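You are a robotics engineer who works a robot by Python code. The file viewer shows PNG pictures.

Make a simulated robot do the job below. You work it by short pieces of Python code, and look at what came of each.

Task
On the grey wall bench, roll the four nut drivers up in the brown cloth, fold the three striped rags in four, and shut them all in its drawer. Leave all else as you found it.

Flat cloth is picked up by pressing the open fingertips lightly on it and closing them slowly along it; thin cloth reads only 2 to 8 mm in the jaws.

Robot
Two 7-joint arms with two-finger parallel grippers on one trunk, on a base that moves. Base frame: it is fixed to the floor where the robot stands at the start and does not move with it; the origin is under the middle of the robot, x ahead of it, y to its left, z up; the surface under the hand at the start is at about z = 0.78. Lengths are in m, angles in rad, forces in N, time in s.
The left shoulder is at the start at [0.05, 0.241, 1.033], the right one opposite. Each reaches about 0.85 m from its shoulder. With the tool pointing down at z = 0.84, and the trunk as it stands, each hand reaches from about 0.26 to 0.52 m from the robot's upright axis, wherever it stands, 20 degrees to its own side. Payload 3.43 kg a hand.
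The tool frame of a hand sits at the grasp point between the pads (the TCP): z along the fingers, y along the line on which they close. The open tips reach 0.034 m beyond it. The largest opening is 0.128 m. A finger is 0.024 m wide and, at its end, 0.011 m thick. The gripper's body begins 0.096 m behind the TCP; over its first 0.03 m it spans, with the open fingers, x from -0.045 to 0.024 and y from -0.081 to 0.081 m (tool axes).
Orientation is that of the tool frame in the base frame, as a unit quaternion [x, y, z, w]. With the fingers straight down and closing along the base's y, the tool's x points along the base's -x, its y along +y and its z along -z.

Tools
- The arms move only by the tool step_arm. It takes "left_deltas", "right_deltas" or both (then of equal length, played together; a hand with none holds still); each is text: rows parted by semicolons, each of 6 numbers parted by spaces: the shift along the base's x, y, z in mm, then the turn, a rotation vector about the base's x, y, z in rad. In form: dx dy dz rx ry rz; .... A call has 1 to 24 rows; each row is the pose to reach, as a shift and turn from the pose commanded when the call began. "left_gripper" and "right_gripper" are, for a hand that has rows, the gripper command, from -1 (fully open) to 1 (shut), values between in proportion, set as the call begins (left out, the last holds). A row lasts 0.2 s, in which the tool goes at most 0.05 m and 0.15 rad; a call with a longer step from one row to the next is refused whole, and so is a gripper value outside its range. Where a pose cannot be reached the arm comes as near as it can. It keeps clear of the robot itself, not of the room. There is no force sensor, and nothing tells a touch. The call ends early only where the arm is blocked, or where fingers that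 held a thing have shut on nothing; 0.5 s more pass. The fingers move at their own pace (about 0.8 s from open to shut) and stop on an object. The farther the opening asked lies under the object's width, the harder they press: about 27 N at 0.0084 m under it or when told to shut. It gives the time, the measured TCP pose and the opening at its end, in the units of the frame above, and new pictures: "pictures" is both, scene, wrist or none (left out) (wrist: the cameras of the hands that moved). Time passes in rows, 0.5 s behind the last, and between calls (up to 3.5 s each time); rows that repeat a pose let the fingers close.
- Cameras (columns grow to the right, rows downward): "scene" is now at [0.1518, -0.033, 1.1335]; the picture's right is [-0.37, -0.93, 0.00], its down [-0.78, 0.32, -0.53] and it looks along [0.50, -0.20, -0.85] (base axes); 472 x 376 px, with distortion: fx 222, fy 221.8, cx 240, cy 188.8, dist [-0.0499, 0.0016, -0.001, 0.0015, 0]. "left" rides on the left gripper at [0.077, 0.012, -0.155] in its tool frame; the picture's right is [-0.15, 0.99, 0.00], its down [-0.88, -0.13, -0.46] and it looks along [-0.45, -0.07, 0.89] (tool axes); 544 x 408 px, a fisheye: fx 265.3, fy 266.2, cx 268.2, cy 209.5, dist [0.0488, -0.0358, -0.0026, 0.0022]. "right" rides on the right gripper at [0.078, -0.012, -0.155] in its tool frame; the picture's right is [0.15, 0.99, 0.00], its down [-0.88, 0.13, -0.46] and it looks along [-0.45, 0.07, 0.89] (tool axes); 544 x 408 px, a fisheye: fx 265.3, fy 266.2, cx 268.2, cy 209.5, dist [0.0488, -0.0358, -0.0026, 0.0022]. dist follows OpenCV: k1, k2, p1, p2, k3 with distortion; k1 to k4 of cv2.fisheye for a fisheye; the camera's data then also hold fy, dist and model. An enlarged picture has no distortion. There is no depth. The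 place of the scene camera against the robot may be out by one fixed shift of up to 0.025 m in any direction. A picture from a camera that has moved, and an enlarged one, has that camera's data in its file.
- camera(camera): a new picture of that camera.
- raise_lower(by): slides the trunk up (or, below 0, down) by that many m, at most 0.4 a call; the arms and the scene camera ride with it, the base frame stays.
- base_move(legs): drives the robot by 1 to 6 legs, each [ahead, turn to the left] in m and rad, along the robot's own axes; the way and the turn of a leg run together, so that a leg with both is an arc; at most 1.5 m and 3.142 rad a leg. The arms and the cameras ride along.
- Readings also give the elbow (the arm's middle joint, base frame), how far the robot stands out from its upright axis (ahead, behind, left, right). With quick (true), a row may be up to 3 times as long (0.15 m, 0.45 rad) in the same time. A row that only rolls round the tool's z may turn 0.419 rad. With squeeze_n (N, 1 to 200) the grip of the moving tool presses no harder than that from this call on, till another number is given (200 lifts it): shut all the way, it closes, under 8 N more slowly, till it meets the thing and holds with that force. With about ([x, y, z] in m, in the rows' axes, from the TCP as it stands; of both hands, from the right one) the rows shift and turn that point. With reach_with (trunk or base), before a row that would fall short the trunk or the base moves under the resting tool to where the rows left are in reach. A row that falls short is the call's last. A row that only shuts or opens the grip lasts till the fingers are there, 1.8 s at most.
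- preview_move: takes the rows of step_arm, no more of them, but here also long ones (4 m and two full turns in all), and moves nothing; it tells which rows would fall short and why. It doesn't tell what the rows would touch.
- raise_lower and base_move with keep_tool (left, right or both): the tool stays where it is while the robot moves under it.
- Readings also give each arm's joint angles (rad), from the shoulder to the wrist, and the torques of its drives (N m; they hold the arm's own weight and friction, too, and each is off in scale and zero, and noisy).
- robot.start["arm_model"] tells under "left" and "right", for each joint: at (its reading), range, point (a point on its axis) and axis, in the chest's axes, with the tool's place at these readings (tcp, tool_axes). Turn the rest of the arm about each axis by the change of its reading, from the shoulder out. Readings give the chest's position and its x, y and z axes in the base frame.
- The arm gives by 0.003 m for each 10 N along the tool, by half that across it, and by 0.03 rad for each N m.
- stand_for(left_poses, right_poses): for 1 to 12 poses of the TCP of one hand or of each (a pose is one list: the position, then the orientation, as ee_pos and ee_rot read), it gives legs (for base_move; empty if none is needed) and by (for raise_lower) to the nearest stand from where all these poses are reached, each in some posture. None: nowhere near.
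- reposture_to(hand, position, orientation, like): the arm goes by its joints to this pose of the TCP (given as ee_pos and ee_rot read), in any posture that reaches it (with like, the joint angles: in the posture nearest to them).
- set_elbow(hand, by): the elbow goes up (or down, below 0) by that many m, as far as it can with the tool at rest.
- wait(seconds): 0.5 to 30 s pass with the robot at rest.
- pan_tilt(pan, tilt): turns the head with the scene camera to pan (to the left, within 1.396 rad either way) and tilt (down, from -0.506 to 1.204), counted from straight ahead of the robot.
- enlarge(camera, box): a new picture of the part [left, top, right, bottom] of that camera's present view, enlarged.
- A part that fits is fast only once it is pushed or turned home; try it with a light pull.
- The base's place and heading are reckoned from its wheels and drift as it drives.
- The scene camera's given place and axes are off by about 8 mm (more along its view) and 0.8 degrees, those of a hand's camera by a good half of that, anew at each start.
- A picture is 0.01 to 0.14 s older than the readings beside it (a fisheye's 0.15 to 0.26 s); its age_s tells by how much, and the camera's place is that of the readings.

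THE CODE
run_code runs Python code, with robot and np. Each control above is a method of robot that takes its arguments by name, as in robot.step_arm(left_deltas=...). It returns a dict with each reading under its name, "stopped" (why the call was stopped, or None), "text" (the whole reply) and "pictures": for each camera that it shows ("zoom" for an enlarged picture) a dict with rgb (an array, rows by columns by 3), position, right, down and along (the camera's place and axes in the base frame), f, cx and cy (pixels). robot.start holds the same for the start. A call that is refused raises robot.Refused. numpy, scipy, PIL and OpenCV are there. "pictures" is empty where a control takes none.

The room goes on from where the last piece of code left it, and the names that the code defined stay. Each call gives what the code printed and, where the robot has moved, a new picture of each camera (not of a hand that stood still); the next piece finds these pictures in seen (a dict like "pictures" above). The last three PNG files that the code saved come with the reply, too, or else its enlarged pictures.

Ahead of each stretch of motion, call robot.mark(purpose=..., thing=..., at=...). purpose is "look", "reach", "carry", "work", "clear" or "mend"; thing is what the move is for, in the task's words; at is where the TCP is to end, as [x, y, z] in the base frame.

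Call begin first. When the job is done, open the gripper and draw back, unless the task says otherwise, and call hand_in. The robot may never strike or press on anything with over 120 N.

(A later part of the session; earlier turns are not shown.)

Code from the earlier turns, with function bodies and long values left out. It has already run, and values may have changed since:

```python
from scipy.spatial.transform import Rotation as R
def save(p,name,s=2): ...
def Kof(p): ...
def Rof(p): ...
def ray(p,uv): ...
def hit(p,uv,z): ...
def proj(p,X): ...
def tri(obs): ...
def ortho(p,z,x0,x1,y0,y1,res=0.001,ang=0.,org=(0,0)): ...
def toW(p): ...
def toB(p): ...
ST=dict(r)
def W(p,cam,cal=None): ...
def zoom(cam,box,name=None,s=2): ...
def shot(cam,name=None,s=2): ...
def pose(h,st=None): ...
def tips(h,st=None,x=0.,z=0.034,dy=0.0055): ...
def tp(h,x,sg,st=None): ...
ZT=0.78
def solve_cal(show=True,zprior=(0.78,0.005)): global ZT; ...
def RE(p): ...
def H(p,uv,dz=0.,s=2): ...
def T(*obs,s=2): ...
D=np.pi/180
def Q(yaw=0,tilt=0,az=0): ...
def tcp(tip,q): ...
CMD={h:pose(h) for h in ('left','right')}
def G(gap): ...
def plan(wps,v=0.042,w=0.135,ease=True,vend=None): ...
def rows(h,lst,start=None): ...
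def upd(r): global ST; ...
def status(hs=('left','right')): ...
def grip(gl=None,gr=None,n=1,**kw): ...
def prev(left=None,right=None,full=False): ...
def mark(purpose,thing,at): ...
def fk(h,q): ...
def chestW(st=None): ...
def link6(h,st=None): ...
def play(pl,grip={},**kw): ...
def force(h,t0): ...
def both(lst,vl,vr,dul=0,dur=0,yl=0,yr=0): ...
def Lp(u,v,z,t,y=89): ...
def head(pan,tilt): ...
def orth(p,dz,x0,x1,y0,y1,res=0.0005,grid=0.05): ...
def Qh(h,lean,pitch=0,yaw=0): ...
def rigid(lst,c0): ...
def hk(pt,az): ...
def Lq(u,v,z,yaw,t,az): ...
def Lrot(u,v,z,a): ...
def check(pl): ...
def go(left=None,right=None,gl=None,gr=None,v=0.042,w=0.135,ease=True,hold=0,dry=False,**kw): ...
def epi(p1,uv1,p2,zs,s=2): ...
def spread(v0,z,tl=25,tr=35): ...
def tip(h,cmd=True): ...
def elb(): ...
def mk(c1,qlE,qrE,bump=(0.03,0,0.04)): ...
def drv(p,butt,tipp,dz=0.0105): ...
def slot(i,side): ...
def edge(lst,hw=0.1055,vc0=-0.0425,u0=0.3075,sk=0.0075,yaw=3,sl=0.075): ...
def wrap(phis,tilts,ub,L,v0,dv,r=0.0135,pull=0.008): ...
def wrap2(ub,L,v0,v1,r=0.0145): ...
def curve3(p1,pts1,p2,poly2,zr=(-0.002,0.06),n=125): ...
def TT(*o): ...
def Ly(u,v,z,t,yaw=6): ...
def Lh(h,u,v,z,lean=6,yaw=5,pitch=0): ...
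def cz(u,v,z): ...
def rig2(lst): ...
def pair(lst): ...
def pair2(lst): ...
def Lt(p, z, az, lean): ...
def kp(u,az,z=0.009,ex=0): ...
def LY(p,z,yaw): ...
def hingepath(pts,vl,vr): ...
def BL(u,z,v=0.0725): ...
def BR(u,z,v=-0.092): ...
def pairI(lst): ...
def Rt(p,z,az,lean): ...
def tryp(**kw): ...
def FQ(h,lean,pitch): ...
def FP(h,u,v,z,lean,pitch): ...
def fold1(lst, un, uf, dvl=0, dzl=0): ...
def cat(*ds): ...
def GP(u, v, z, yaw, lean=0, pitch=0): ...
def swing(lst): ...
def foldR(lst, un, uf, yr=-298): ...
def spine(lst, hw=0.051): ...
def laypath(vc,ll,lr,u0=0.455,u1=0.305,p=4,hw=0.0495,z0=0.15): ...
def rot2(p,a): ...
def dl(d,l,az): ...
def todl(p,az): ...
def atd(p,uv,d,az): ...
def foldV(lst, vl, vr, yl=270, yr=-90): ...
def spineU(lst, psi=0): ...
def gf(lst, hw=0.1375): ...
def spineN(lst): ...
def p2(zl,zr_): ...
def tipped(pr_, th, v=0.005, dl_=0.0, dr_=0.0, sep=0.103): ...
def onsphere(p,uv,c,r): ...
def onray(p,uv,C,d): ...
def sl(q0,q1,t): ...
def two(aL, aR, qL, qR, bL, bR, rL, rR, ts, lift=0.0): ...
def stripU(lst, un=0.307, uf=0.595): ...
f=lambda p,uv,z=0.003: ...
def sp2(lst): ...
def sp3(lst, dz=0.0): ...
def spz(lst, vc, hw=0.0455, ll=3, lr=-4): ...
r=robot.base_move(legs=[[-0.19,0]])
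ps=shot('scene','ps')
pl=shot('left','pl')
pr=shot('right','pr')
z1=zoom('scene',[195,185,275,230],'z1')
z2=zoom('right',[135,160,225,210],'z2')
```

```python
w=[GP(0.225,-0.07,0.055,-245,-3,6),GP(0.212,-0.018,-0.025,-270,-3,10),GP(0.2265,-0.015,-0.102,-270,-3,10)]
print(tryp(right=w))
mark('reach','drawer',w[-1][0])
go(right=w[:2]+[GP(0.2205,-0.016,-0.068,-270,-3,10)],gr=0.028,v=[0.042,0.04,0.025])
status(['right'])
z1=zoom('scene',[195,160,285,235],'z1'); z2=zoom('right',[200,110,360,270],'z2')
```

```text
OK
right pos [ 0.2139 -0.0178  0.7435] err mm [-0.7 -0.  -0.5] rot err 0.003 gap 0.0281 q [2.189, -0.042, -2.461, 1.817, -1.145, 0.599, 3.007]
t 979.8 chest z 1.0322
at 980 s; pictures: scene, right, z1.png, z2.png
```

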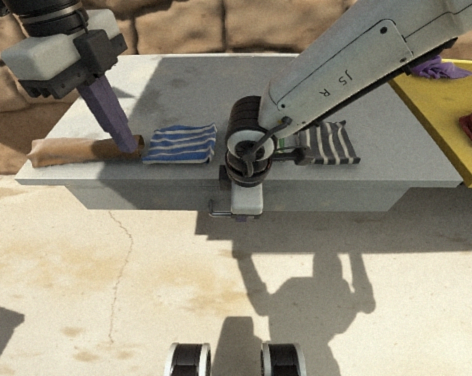

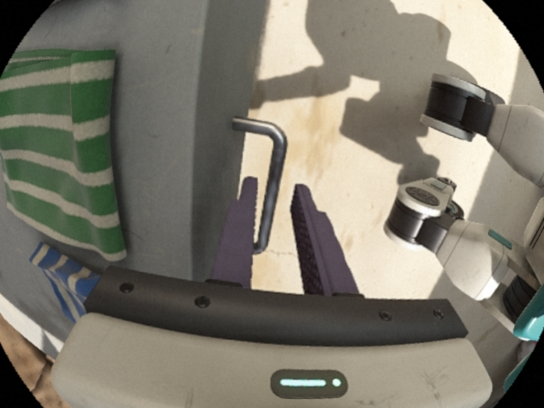

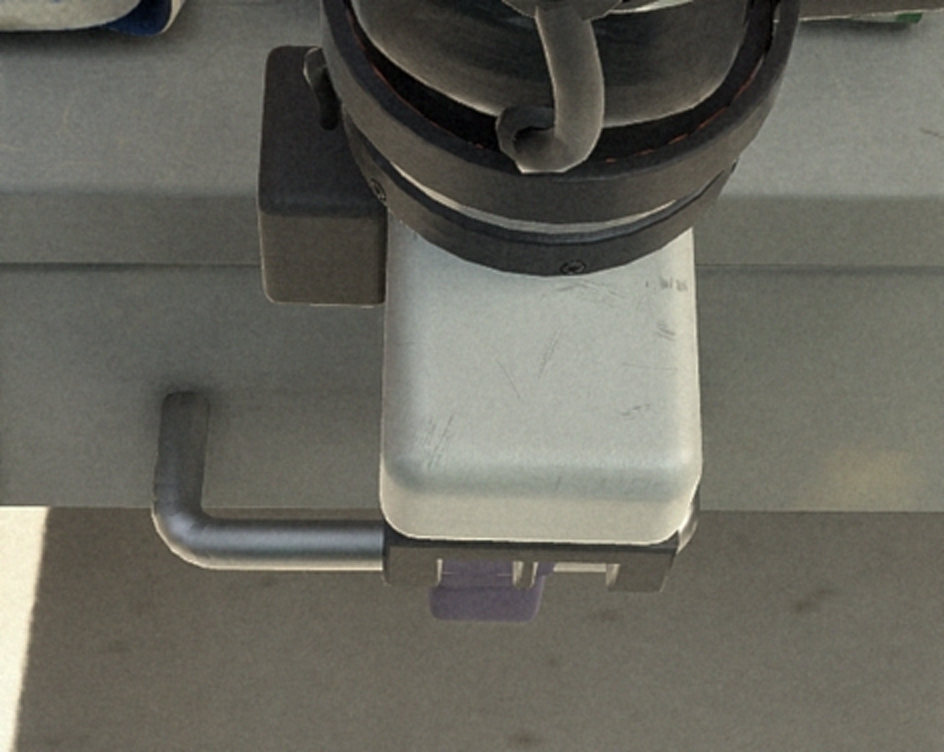

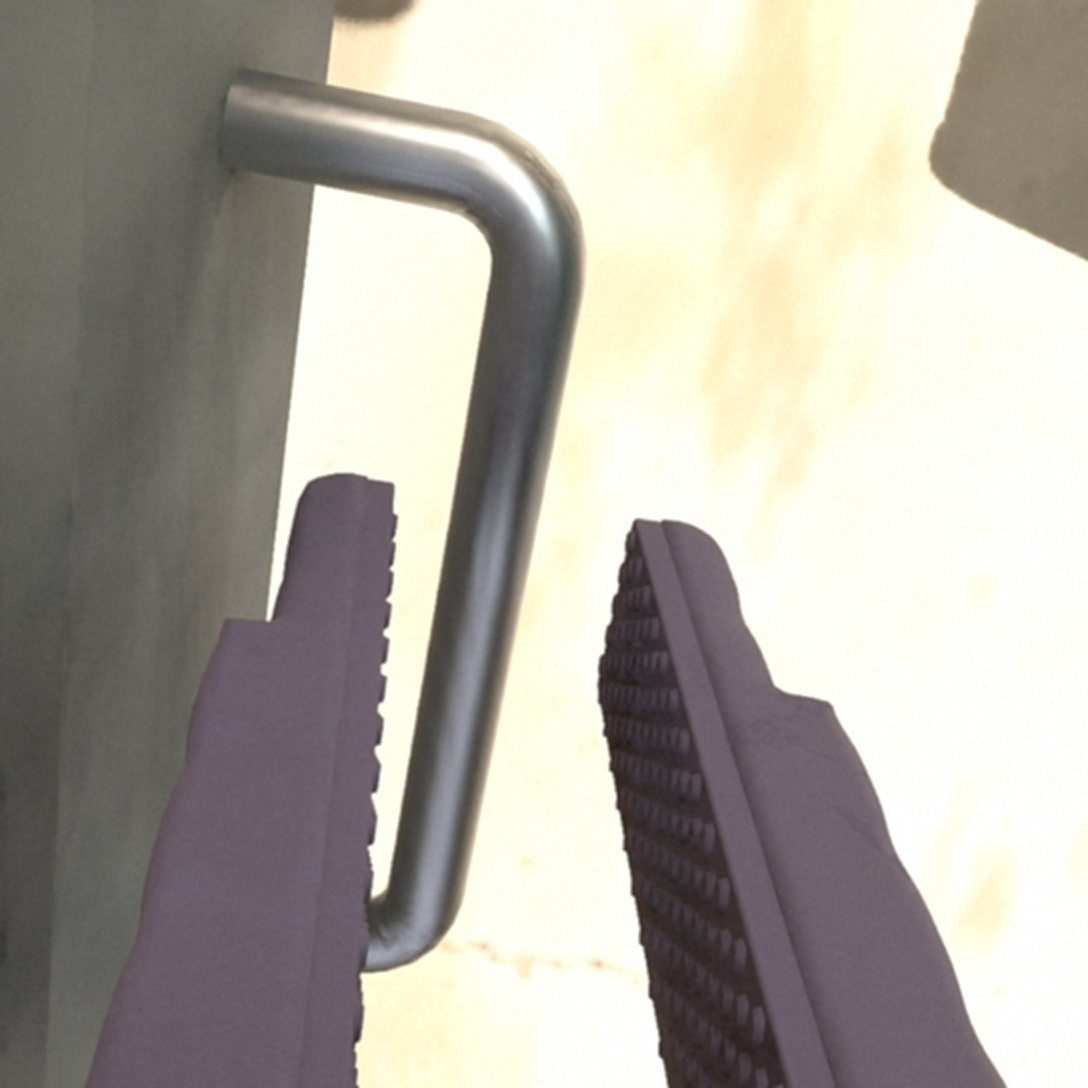

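```python
def hd(u,lean,p,v=-0.015,zb=-0.086,yaw=-270):
    q=GP(0,0,0,yaw,lean,p)[1]; t=np.array([u,v,ZT+zb])+q.apply([0,0,0.017]); return (tcp(t,q),q)
pull=[hd(0.19,-3,8),hd(0.12,-12,0),hd(-0.025,-25,-8)]
print(tryp(right=[hd(0.2235,-3,10)]+pull))
go(right=[hd(0.2235,-3,10)],v=0.018)
grip(gr=0,squeeze_n=20,n=5)
status(['right']); print(ST['right_joint torques'])
mark('work','drawer',pull[-1][0])
go(right=pull[:1],v=0.012)
status(['right']); print(ST['right_joint torques'])
pr=shot('right','pr')
```

```text
right hand would fall short: row 5, 6, 7, 8 (row 5: joint 3, 7 at its end (1 is at the shoulder); short by 0.021 m and 0.035 rad; another posture of the arm reaches the last pose; with reach_with the robot looks for a place from w
right pos [ 0.2208 -0.0159  0.7091] err mm [ 0.3  0.  -0.2] rot err 0.009 gap 0.0119 q [2.136, -0.126, -2.548, 1.765, -1.134, 0.501, 3.005]
t 982.7 chest z 1.0316
[11.99, 1.74, 2.97, -2.01, 0.45, 0.01, 0.15]
right pos [ 0.1894 -0.0156  0.7093] err mm [ 1.7  0.3 -0.1] rot err 0.010 gap 0.0119 q [2.192, -0.175, -2.562, 1.848, -1.072, 0.447, 3.026]
t 983.9 chest z 1.0322
[11.62, 2.19, 2.62, -0.69, 0.73, 0.11, 0.08]
at 984 s; pictures: scene, right, pr.png
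```

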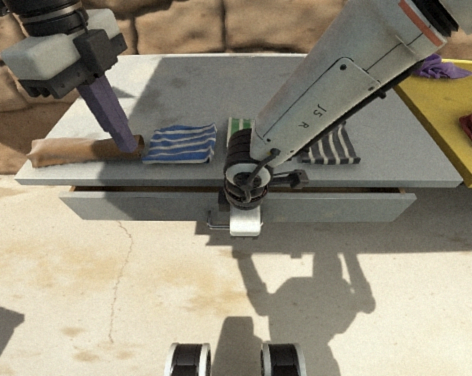

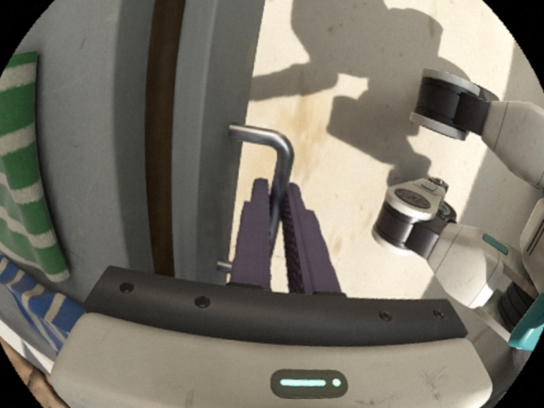

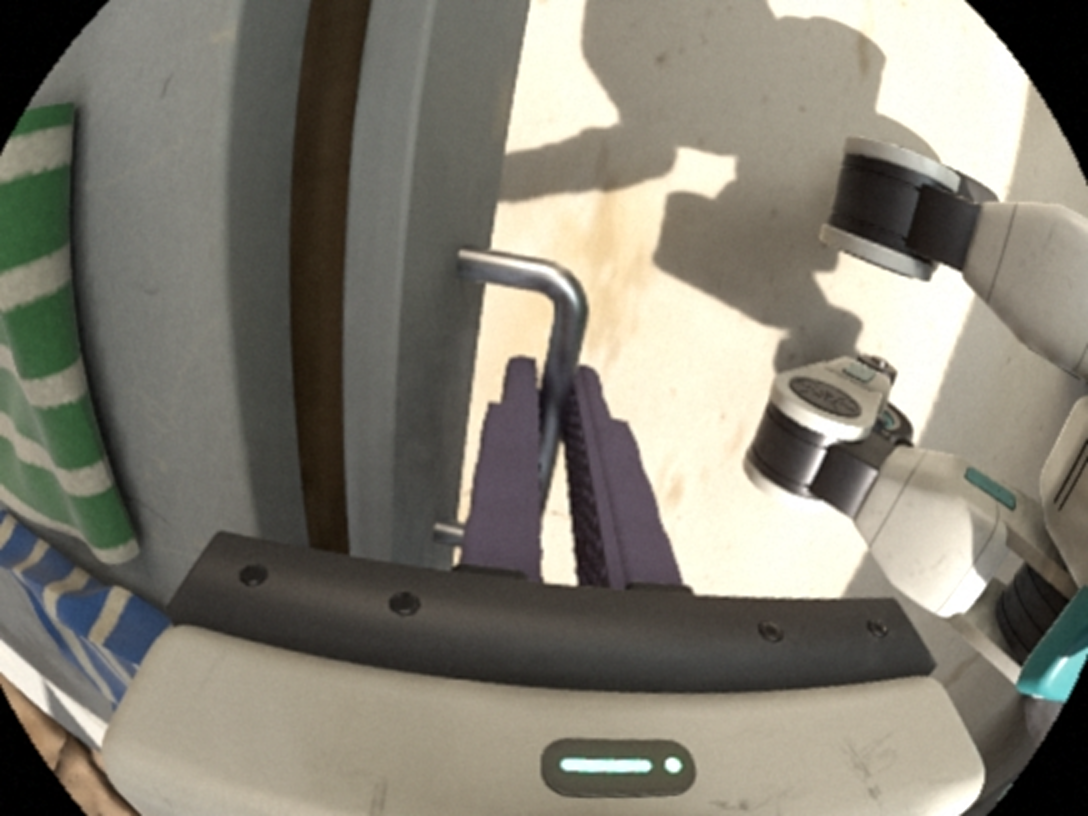

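```python
for a in [[(0.15,-8,-2),(0.09,-16,-7),(-0.025,-25,-9)],[(0.15,-10,-4),(0.09,-20,-8),(-0.025,-27,-10)],[(0.15,-5,-5),(0.09,-10,-9),(-0.025,-25,-10)],[(0.15,-14,0),(0.09,-25,-5),(-0.025,-30,-10)],[(0.15,-8,-4),(0.09,-16,-9),(-0.015,-22,-10)]]:
    print(a,tryp(right=[hd(*x) for x in a],v=0.025)[:160])
```

```text
[(0.15, -8, -2), (0.09, -16, -7), (-0.025, -25, -9)] right hand would fall short: row 7, 8, 9, 10 (row 7: joint 3, 7 at its end (1 is at the shoulder); short by 0.01 m and 0.017 rad; another posture of the arm rea
[(0.15, -10, -4), (0.09, -20, -8), (-0.025, -27, -10)] right hand would fall short: row 8, 9, 10 (row 8: joint 3, 7 at its end (1 is at the shoulder); short by 0.026 m and 0.035 rad; another posture of the arm reach
[(0.15, -5, -5), (0.09, -10, -9), (-0.025, -25, -10)] right hand would fall short: row 8, 9, 10 (row 8: joint 3, 7 at its end (1 is at the shoulder); short by 0.01 m and 0.017 rad; another posture of the arm reache
[(0.15, -14, 0), (0.09, -25, -5), (-0.025, -30, -10)] right hand would fall short: row 6, 7, 8, 9, 10 (row 6: joint 3, 7 at its end (1 is at the shoulder); short by 0.01 m and 0.0 rad; another posture of the arm re
[(0.15, -8, -4), (0.09, -16, -9), (-0.015, -22, -10)] right hand would fall short: row 9, 10 (row 9: joint 3, 7 at its end (1 is at the shoulder); short by 0.024 m and 0.035 rad; another posture of the arm reaches
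at 984 s; pictures: scene
```

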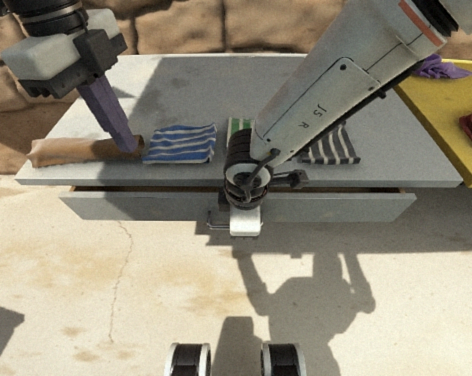

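```python
for y in (-262,-255):
  for a in [[(0.15,-8,-2),(0.09,-16,-6),(-0.025,-25,-7)],[(0.15,-8,2),(0.09,-18,-3),(-0.025,-28,-6)]]:
    print(y,a,tryp(right=[hd(*x,yaw=yy) for x,yy in zip(a,[(y-270)/2,y,y])],v=0.025)[:160])
```

```text
-262 [(0.15, -8, -2), (0.09, -16, -6), (-0.025, -25, -7)] right hand would fall short: row 7, 8, 9, 10 (row 7: joint 3, 7 at its end (1 is at the shoulder); short by 0.013 m and 0.017 rad; another posture of the arm re
-262 [(0.15, -8, 2), (0.09, -18, -3), (-0.025, -28, -6)] right hand would fall short: row 6, 7, 8, 9, 10 (row 6: joint 3, 7 at its end (1 is at the shoulder); short by 0.023 m and 0.035 rad; another posture of the arm
-255 [(0.15, -8, -2), (0.09, -16, -6), (-0.025, -25, -7)] right hand would fall short: row 7, 8, 9, 10 (row 7: joint 3, 7 at its end (1 is at the shoulder); short by 0.01 m and 0.017 rad; another posture of the arm rea
-255 [(0.15, -8, 2), (0.09, -18, -3), (-0.025, -28, -6)] right hand would fall short: row 6, 7, 8, 9, 10 (row 6: joint 3, 7 at its end (1 is at the shoulder); short by 0.013 m and 0.017 rad; another posture of the arm
at 984 s; pictures: scene
```

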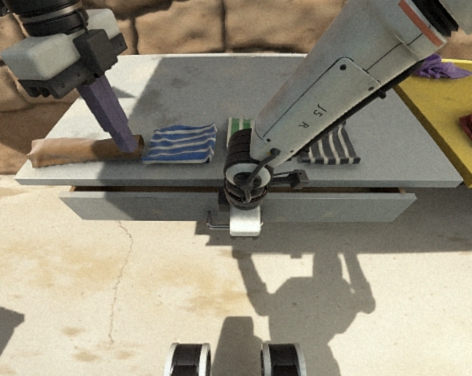

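```python
for dz in (0.05,0.08,0.11):
  for a in [[(0.19,-3,8),(0.15,-8,-2),(0.09,-16,-7),(-0.025,-25,-8)],[(0.19,-3,8),(0.15,-5,-4),(0.07,-12,-8),(-0.025,-22,-9)]]:
    print(dz,a[-1],tryp(right=[hd(*x,zb=-0.086+dz) for x in a],v=0.025)[:160])
```

```text
0.05 (-0.025, -25, -8) OK
0.05 (-0.025, -22, -9) OK
0.08 (-0.025, -25, -8) right hand would fall short: row 13 (row 13: joint 4 at its end (1 is at the shoulder); short by 0.009 m and 0.017 rad; the last pose is in reach with the trunk
0.08 (-0.025, -22, -9) OK
0.11 (-0.025, -25, -8) right hand would fall short: row 15 (row 15: joint 4 at its end (1 is at the shoulder); short by 0.011 m and 0.017 rad; the last pose is in reach with the trunk
0.11 (-0.025, -22, -9) OK
at 984 s; pictures: scene
```

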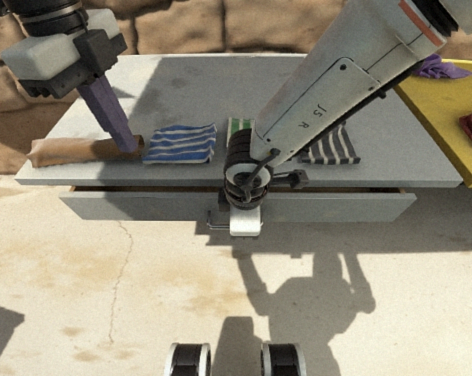

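```python
r=robot.raise_lower(by=-0.07,keep_tool='both');upd(r);print(r['stopped'])
for h in ('left','right'): CMD[h]=pose(h)
status();elb()
a=[(0.15,-5,-3),(0.07,-12,-7),(0.02,-17,-8)]
t=tryp(right=[hd(*x) for x in a+[(-0.025,-22,-9)]],v=0.025);print(t)
if t=='OK':
    go(right=[hd(*x) for x in a],v=0.022)
    status(['right']);print(ST['right_joint torques'])
    ps=shot('scene','ps'); pr=shot('right','pr'); pl=shot('left','pl')
```

```text
None
left pos [0.2273 0.1724 0.9327] err mm [0. 0. 0.] rot err 0.000 gap 0.0 q [2.429, 0.569, -2.117, 1.602, -0.841, 1.518, 2.138]
right pos [ 0.1878 -0.0156  0.7093] err mm [0. 0. 0.] rot err 0.000 gap 0.0119 q [2.327, -0.045, -2.436, 1.892, -0.953, 0.616, 2.904]
t 985.5 chest z 0.961
elbows [0.0113 0.3947 1.159 ] [ 0.0653 -0.2127  1.162 ]
OK
right pos [ 0.0236 -0.0191  0.7093] err mm [1.2 0.9 0.6] rot err 0.028 gap 0.0119 q [2.4, 0.105, -2.414, 2.347, -0.817, 0.291, 2.896]
t 987.7 chest z 0.9619
[8.11, 1.35, 3.27, 0.59, 0.05, 0.84, -0.58]
at 988 s; pictures: scene, right, ps.png, pr.png, pl.png
```

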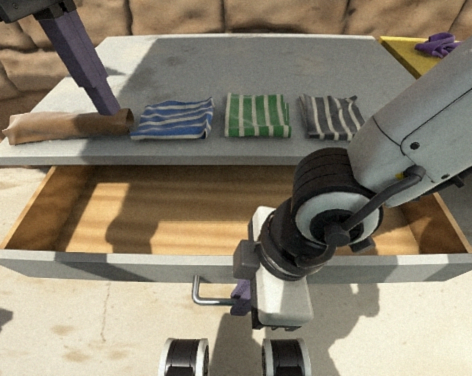

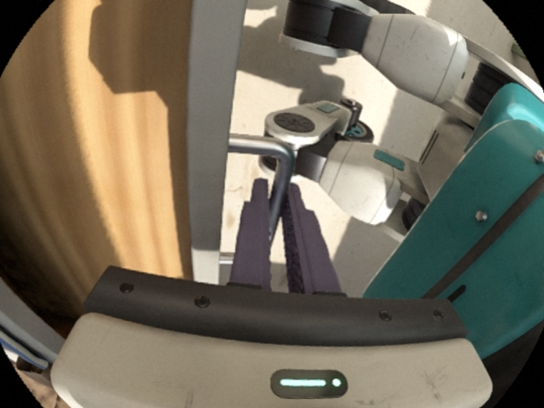

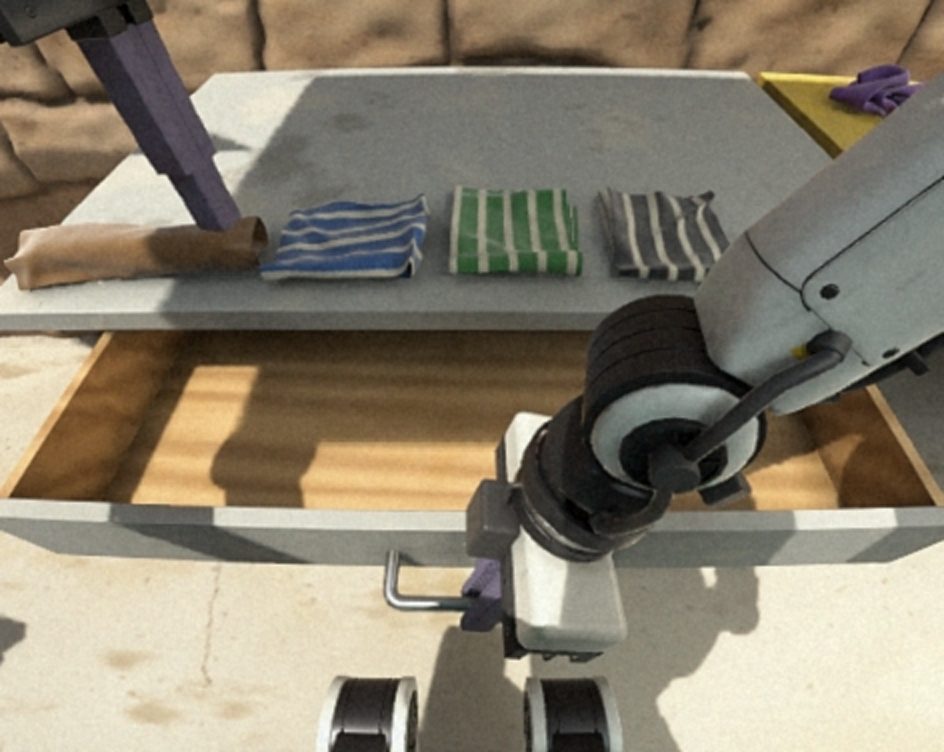

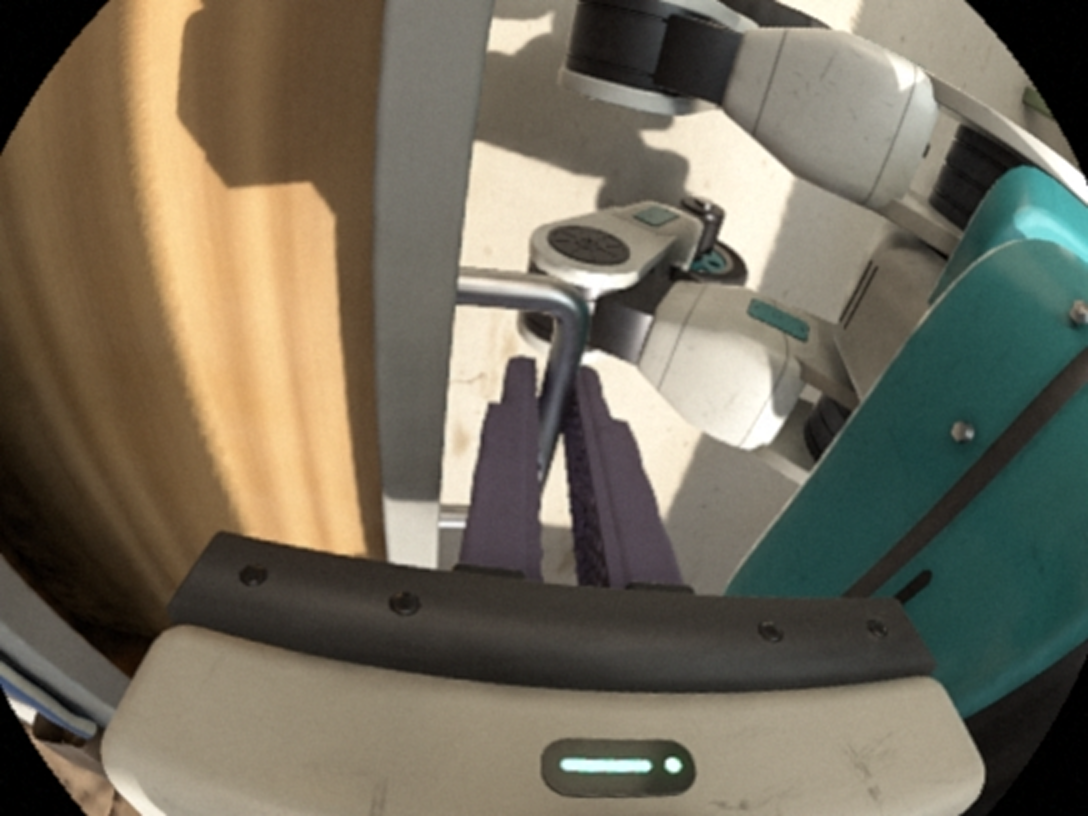

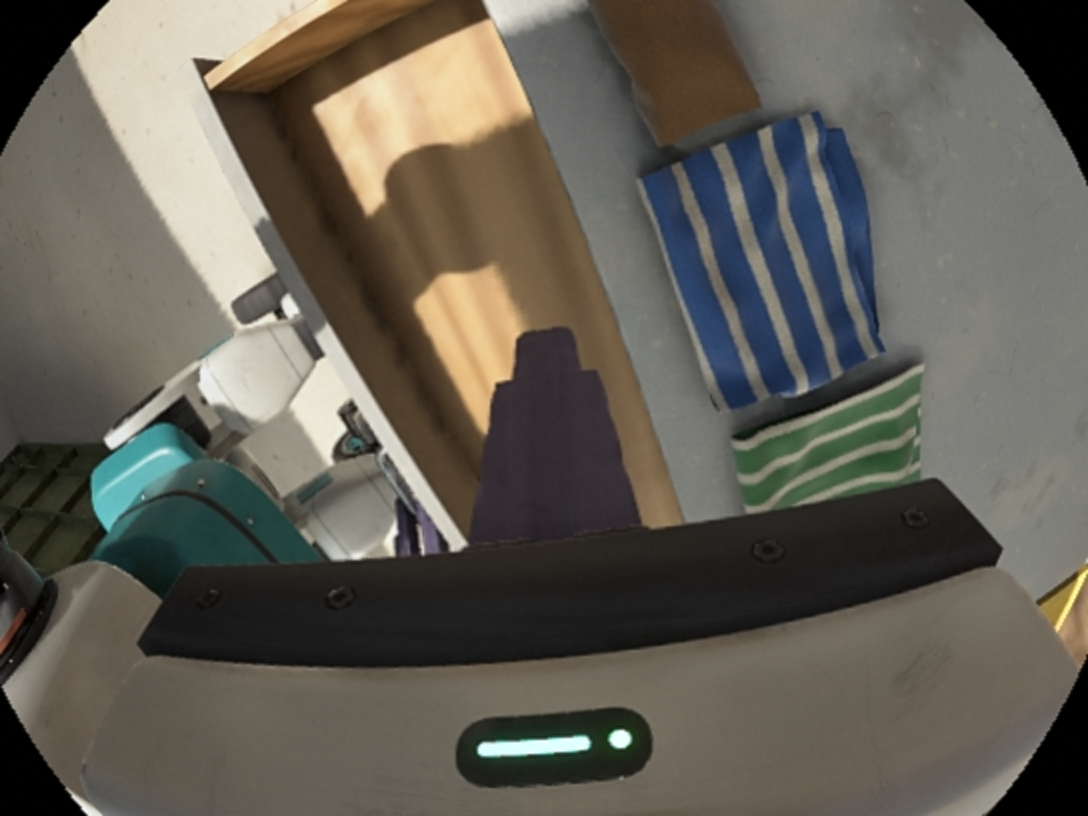

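```python
def hd(u,lean,p,v=-0.015,zb=-0.086,yaw=-270):
    q=R.from_euler('y',-p*D)*GP(0,0,0,yaw,lean,0)[1]; t=np.array([u,v,ZT+zb])+q.apply([0,0,0.017]); return (tcp(t,q),q)
print(np.round(hd(0,0,10)[1].apply([0,0,1]),3))
w=[hd(-0.002,-19,-8),hd(-0.026,-21,-8.5)]
t=tryp(right=w,v=0.012);print(t)
if t=='OK':
    go(right=w,v=0.012)
    status(['right']);print(ST['right_joint torques'])
    ps=shot('scene','ps'); pr=shot('right','pr'); pl=shot('left','pl')
```

```text
[ 0.174  0.    -0.985]
OK
right pos [-0.0218 -0.0201  0.709 ] err mm [1.8 1.  0.7] rot err 0.003 gap 0.0119 q [2.489, 0.014, -2.45, 2.506, -0.702, 0.035, 2.861]
t 989.1 chest z 0.9621
[5.99, 1.63, 2.28, 0.36, 0.39, 0.34, 0.2]
at 989 s; pictures: scene, right, ps.png, pr.png, pl.png
```

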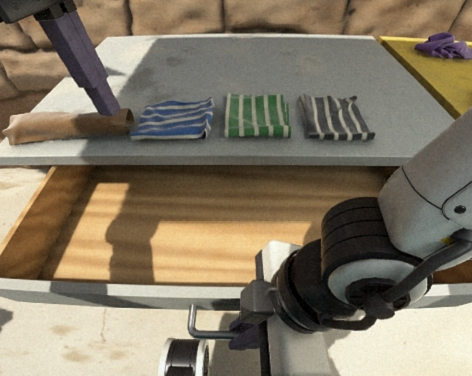

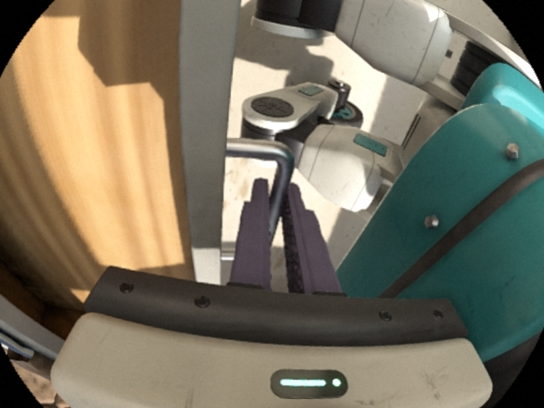

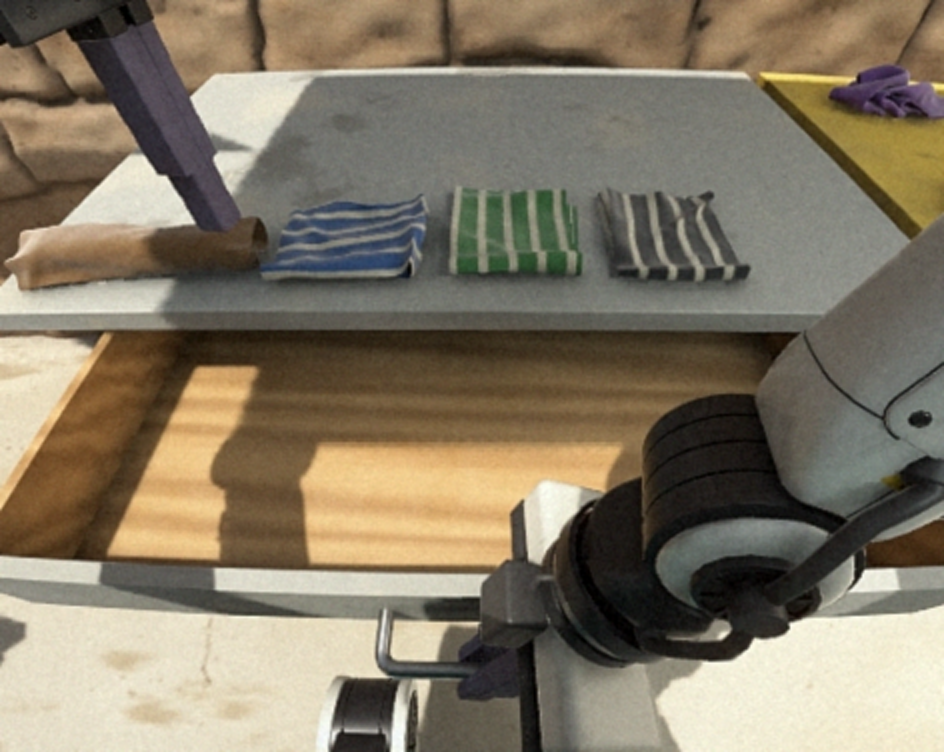

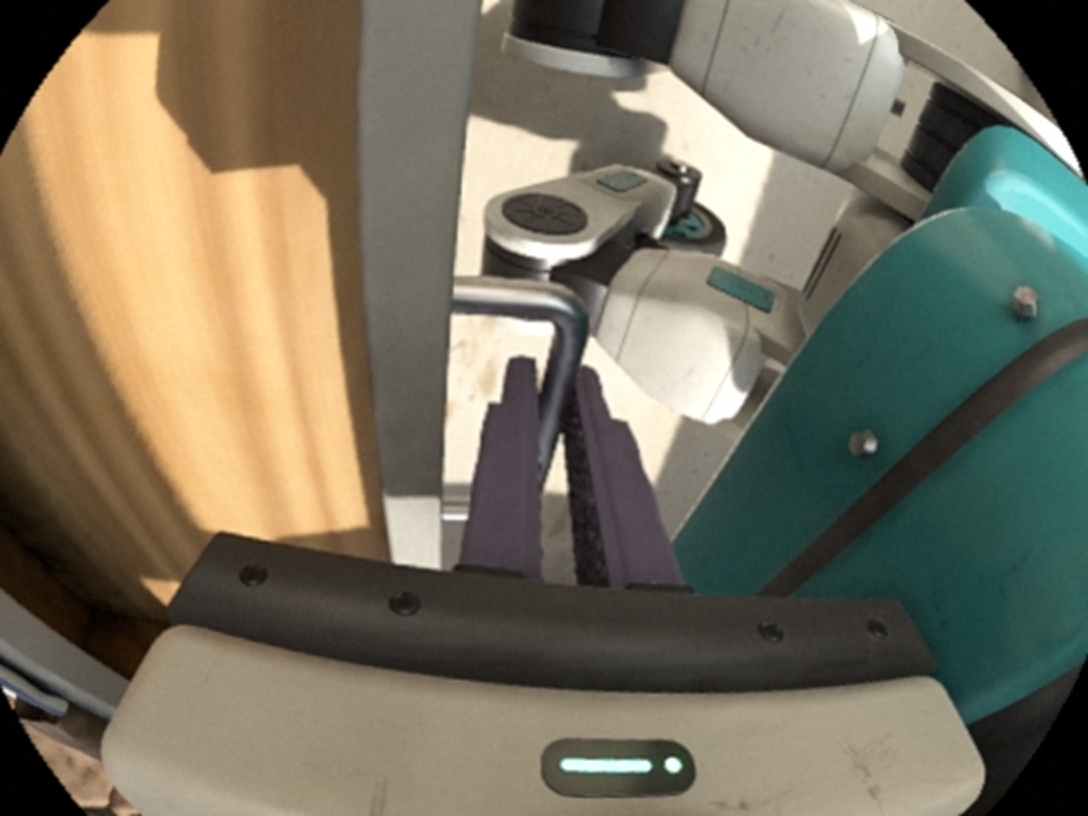

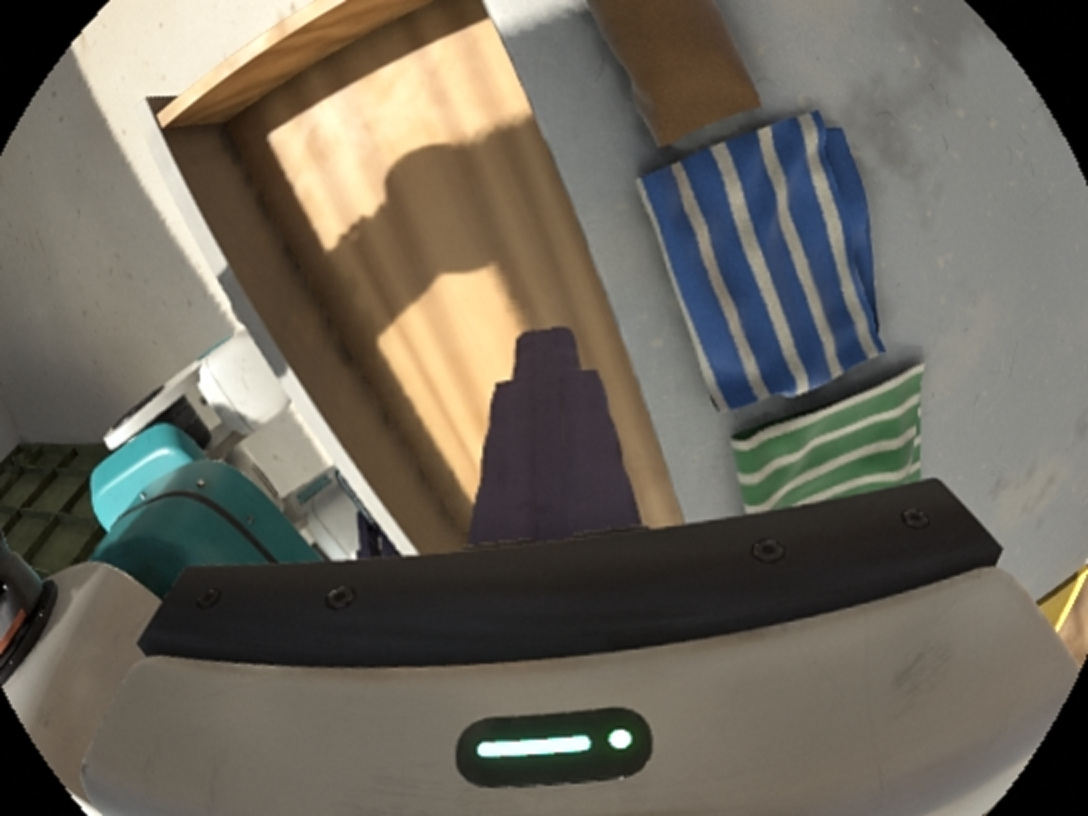

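```python
print('left wall top at front',TT((pl,(165,122)),(ps,(0,497))))
print('sun patch corners',TT((pl,(487,18)),(ps,(196,367))),TT((pl,(494,264)),(ps,(316,446))),TT((pl,(268,134)),(ps,(104,557))))
print('floor corner',[(z,f(pl,(226,122),z)) for z in (-0.11,-0.12,-0.125)])
print('front inner top',[f(pr,uv,-0.028) for uv in [(358,50),(372,380),(388,540)]],'outer',[f(pr,uv,-0.028) for uv in [(476,50),(450,330)]])
for ln1,ln2 in [(-14,-8),(-12,-5),(-10,-3)]:
    w=[hd(-0.024,ln1,-8.5,v=-0.012,zb=-0.056),hd(-0.02,ln2,-10,v=-0.012,zb=0.0),GP(0.08,-0.05,0.05,-270,-3,-8),GP(0.30,-0.09,0.07,-270,-4,0)]
    print(ln1,ln2,tryp(right=w,v=0.03)[:200])
```

```text
left wall top at front (array([ 0.0667,  0.3608, -0.0038]), array([9., 9.]))
sun patch corners (array([ 0.267 ,  0.3302, -0.0979]), array([10.5, 10.5])) (array([ 0.1852,  0.164 , -0.1259]), array([1.6, 1.6])) (array([ 0.0633,  0.3486, -0.1302]), array([1.3, 1.3]))
floor corner [(-0.11, array([0.0448, 0.3732])), (-0.12, array([0.0399, 0.3762])), (-0.125, array([0.0374, 0.3777]))]
front inner top [array([ 0.0293, -0.1404]), array([ 0.0293, -0.0819]), array([ 0.0305, -0.0198])] outer [array([ 0.0144, -0.1409]), array([ 0.0149, -0.0945])]
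-14 -8 OK
-12 -5 OK
-10 -3 OK
at 989 s; pictures: scene
```

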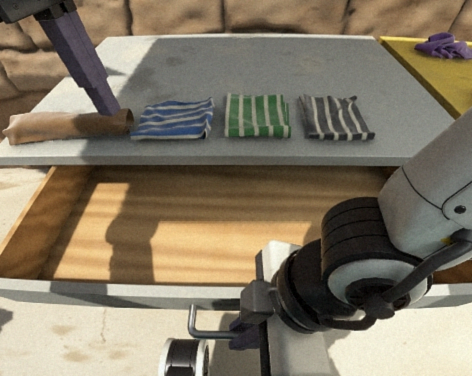

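```python
ZF=-0.124
mark('clear','drawer',GP(0.0,-0.02,0.0,-270,0,0)[0])
grip(gr=0.019,n=2,squeeze_n=200)
go(right=[hd(-0.024,-13,-8.5,v=-0.012,zb=-0.056),hd(-0.02,-6,-10,v=-0.012,zb=0.0)],v=0.025)
w=dict(right=[GP(0.10,-0.07,0.055,-270,-3,-6),GP(0.27,-0.105,0.075,-270,-3,2),GP(0.32,-0.10,0.06,-270,-3,4)],left=[GP(0.25,0.13,0.11,262,3,0),GP(0.30,0.03,0.08,270,3,3),GP(0.32,0.0,0.06,270,3,4)])
print(tryp(**w))
mark('reach','green striped rag',w['left'][-1][0])
go(**w,gl=0.046,gr=0.046)
status();elb()
ps=shot('scene','ps'); pr=shot('right','pr'); pl=shot('left','pl')
```

```text
OK
left pos [0.3181 0.0014 0.8723] err mm [ 0.5 -0.4 -0.1] rot err 0.003 gap 0.0457 q [2.161, 0.007, -2.119, 1.066, -0.813, 1.377, 2.417]
right pos [ 0.317  -0.1022  0.8721] err mm [-0.7 -0.4 -0.3] rot err 0.012 gap 0.0461 q [2.241, 0.283, -2.201, 1.307, -0.841, 1.326, 2.34]
t 994.0 chest z 0.9618
elbows [0.0911 0.2275 1.126 ] [ 0.0749 -0.3106  1.14  ]
at 994 s; pictures: scene, right, left, ps.png, pr.png, pl.png
```

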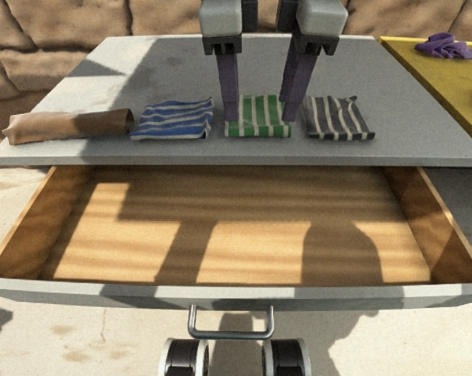

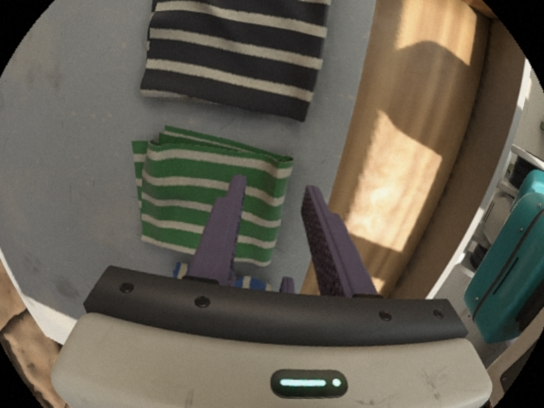

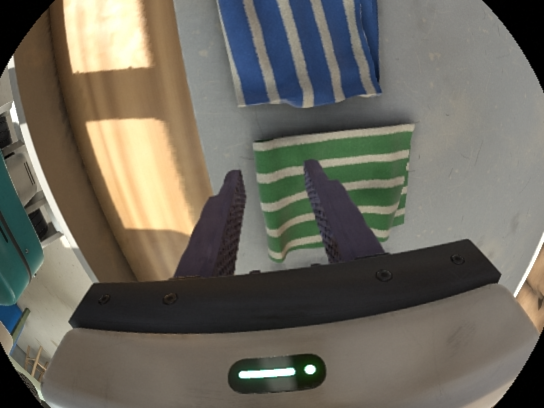

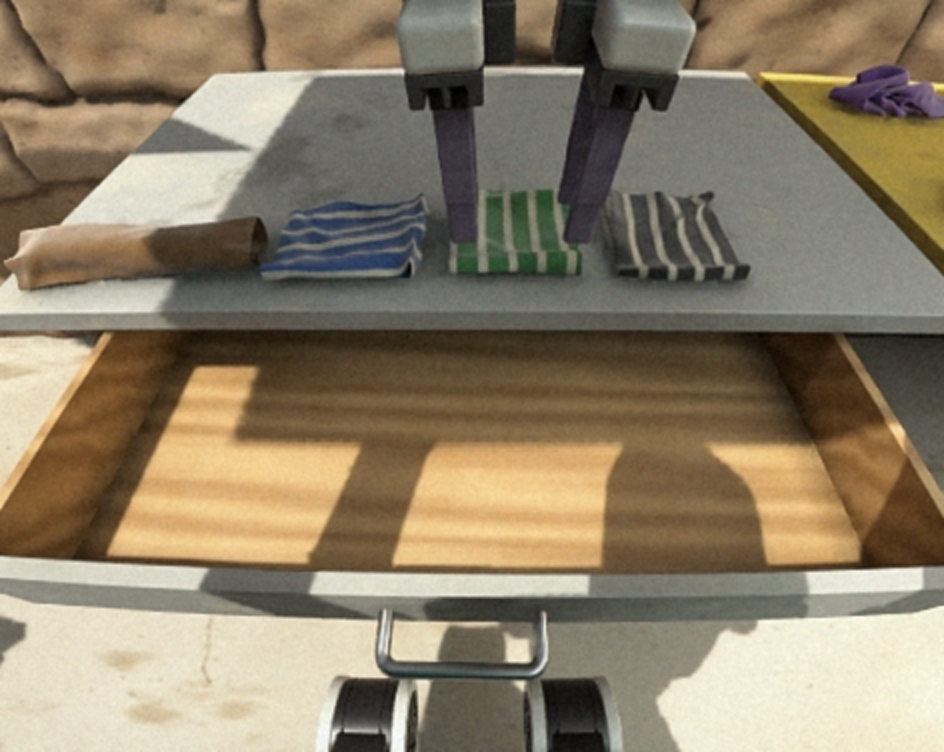

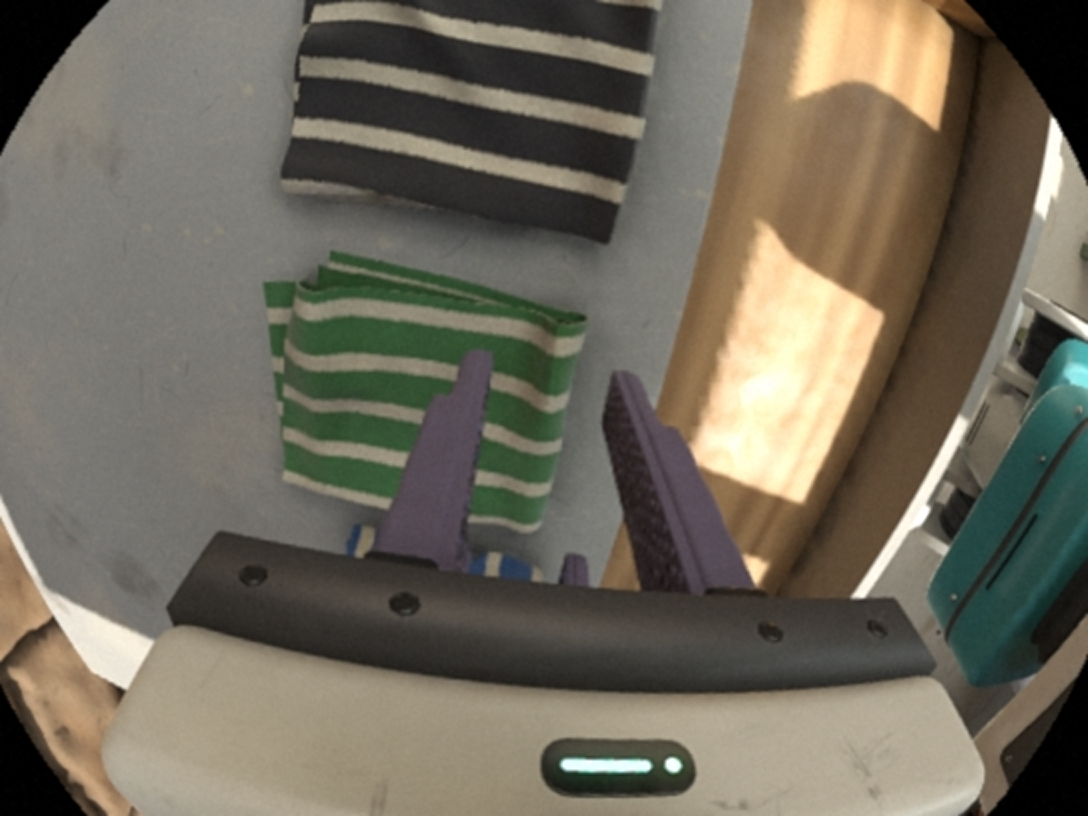

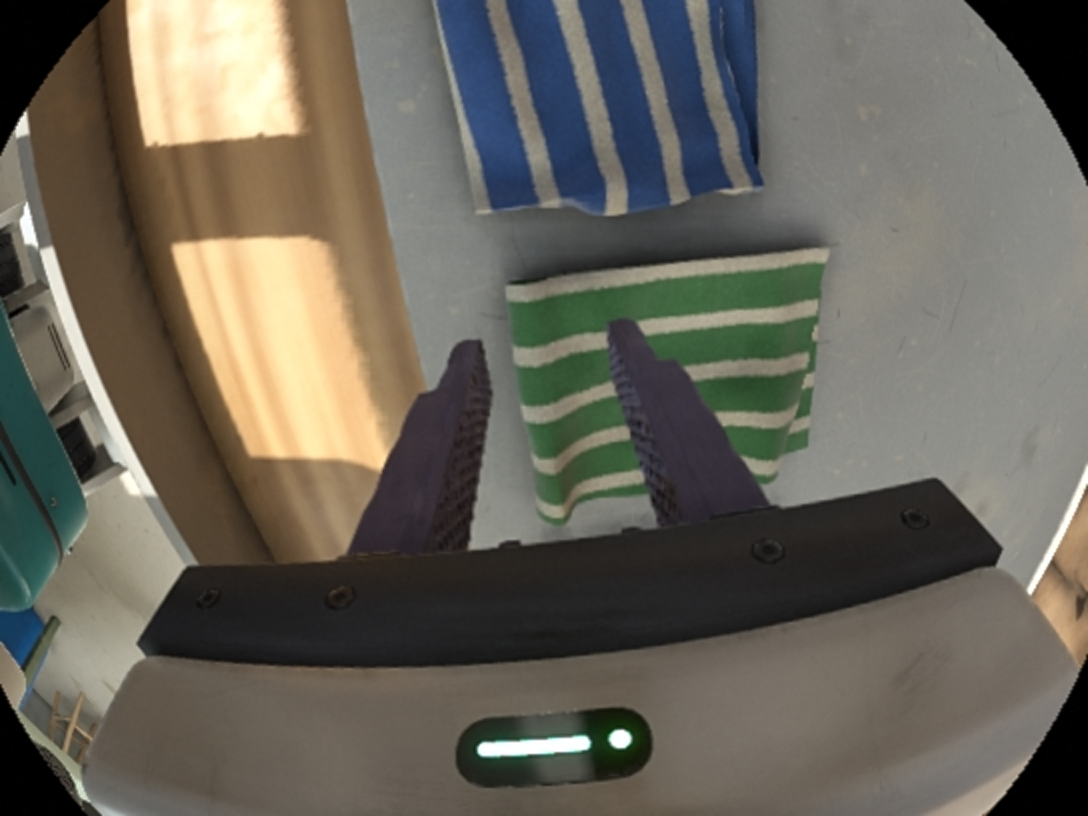

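```python
z1=zoom('right',[220,120,320,200],'z1'); z2=zoom('scene',[215,85,305,150],'z2')
print('floor',TT((pl,(174,241)),(pr,(696,452)) ),TT((pl,(145,146)),(ps,(310,556))),TT((pl,(174,241)),(ps,(394,562))),TT((pr,(884,313)),(ps,(604,565))),TT((pr,(940,130)),(ps,(767,563))))
print('spine stripes',TT((pl,(508,287)),(pr,(540,530))),TT((pl,(555,522)),(pr,(586,319))))
for vc in (-0.02,-0.165):
  for ue,pe in [(0.09,0),(0.09,-8),(0.11,0),(0.11,-8)]:
    ll=3 if vc>-0.1 else 15
    lay=spz([(0.30,0.15,0.15,3),(0.235,0.10,0.10,0),(0.235,0.01,0.01,0),(ue+0.09,ZF+0.10,ZF+0.10,0),(ue+0.03,ZF+0.05,ZF+0.05,pe*.7),(ue,ZF+0.012,ZF+0.012,pe)],vc,ll=ll,lr=ll-7)
    print(vc,ue,pe,tryp(**lay,v=0.04)[:170])
```

```text
floor (array([ 0.1385,  0.0519, -0.1051]), array([53.6, 53.6])) (array([ 0.0657,  0.1448, -0.1189]), array([2., 2.])) (array([ 0.0636,  0.0681, -0.1275]), array([1.5, 1.5])) (array([ 0.0609, -0.1247, -0.1264]), array([0.6, 0.6])) (array([ 0.0587, -0.2781, -0.1251]), array([1.7, 1.7]))
spine stripes (array([0.3089, 0.0162, 0.0111]), array([0.9, 0.9])) (array([ 0.3098, -0.1171,  0.0178]), array([2., 2.]))
-0.02 0.09 0 OK
-0.02 0.09 -8 OK
-0.02 0.11 0 OK
-0.02 0.11 -8 OK
-0.165 0.09 0 left hand would fall short: row 14 (row 14: the arm would meet the robot's body; short by 0.007 m and 0.0 rad; another posture of the arm reaches the last pose; with reac
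-0.165 0.09 -8 OK
-0.165 0.11 0 OK
-0.165 0.11 -8 OK
at 994 s; pictures: scene, z1.png, z2.png
```

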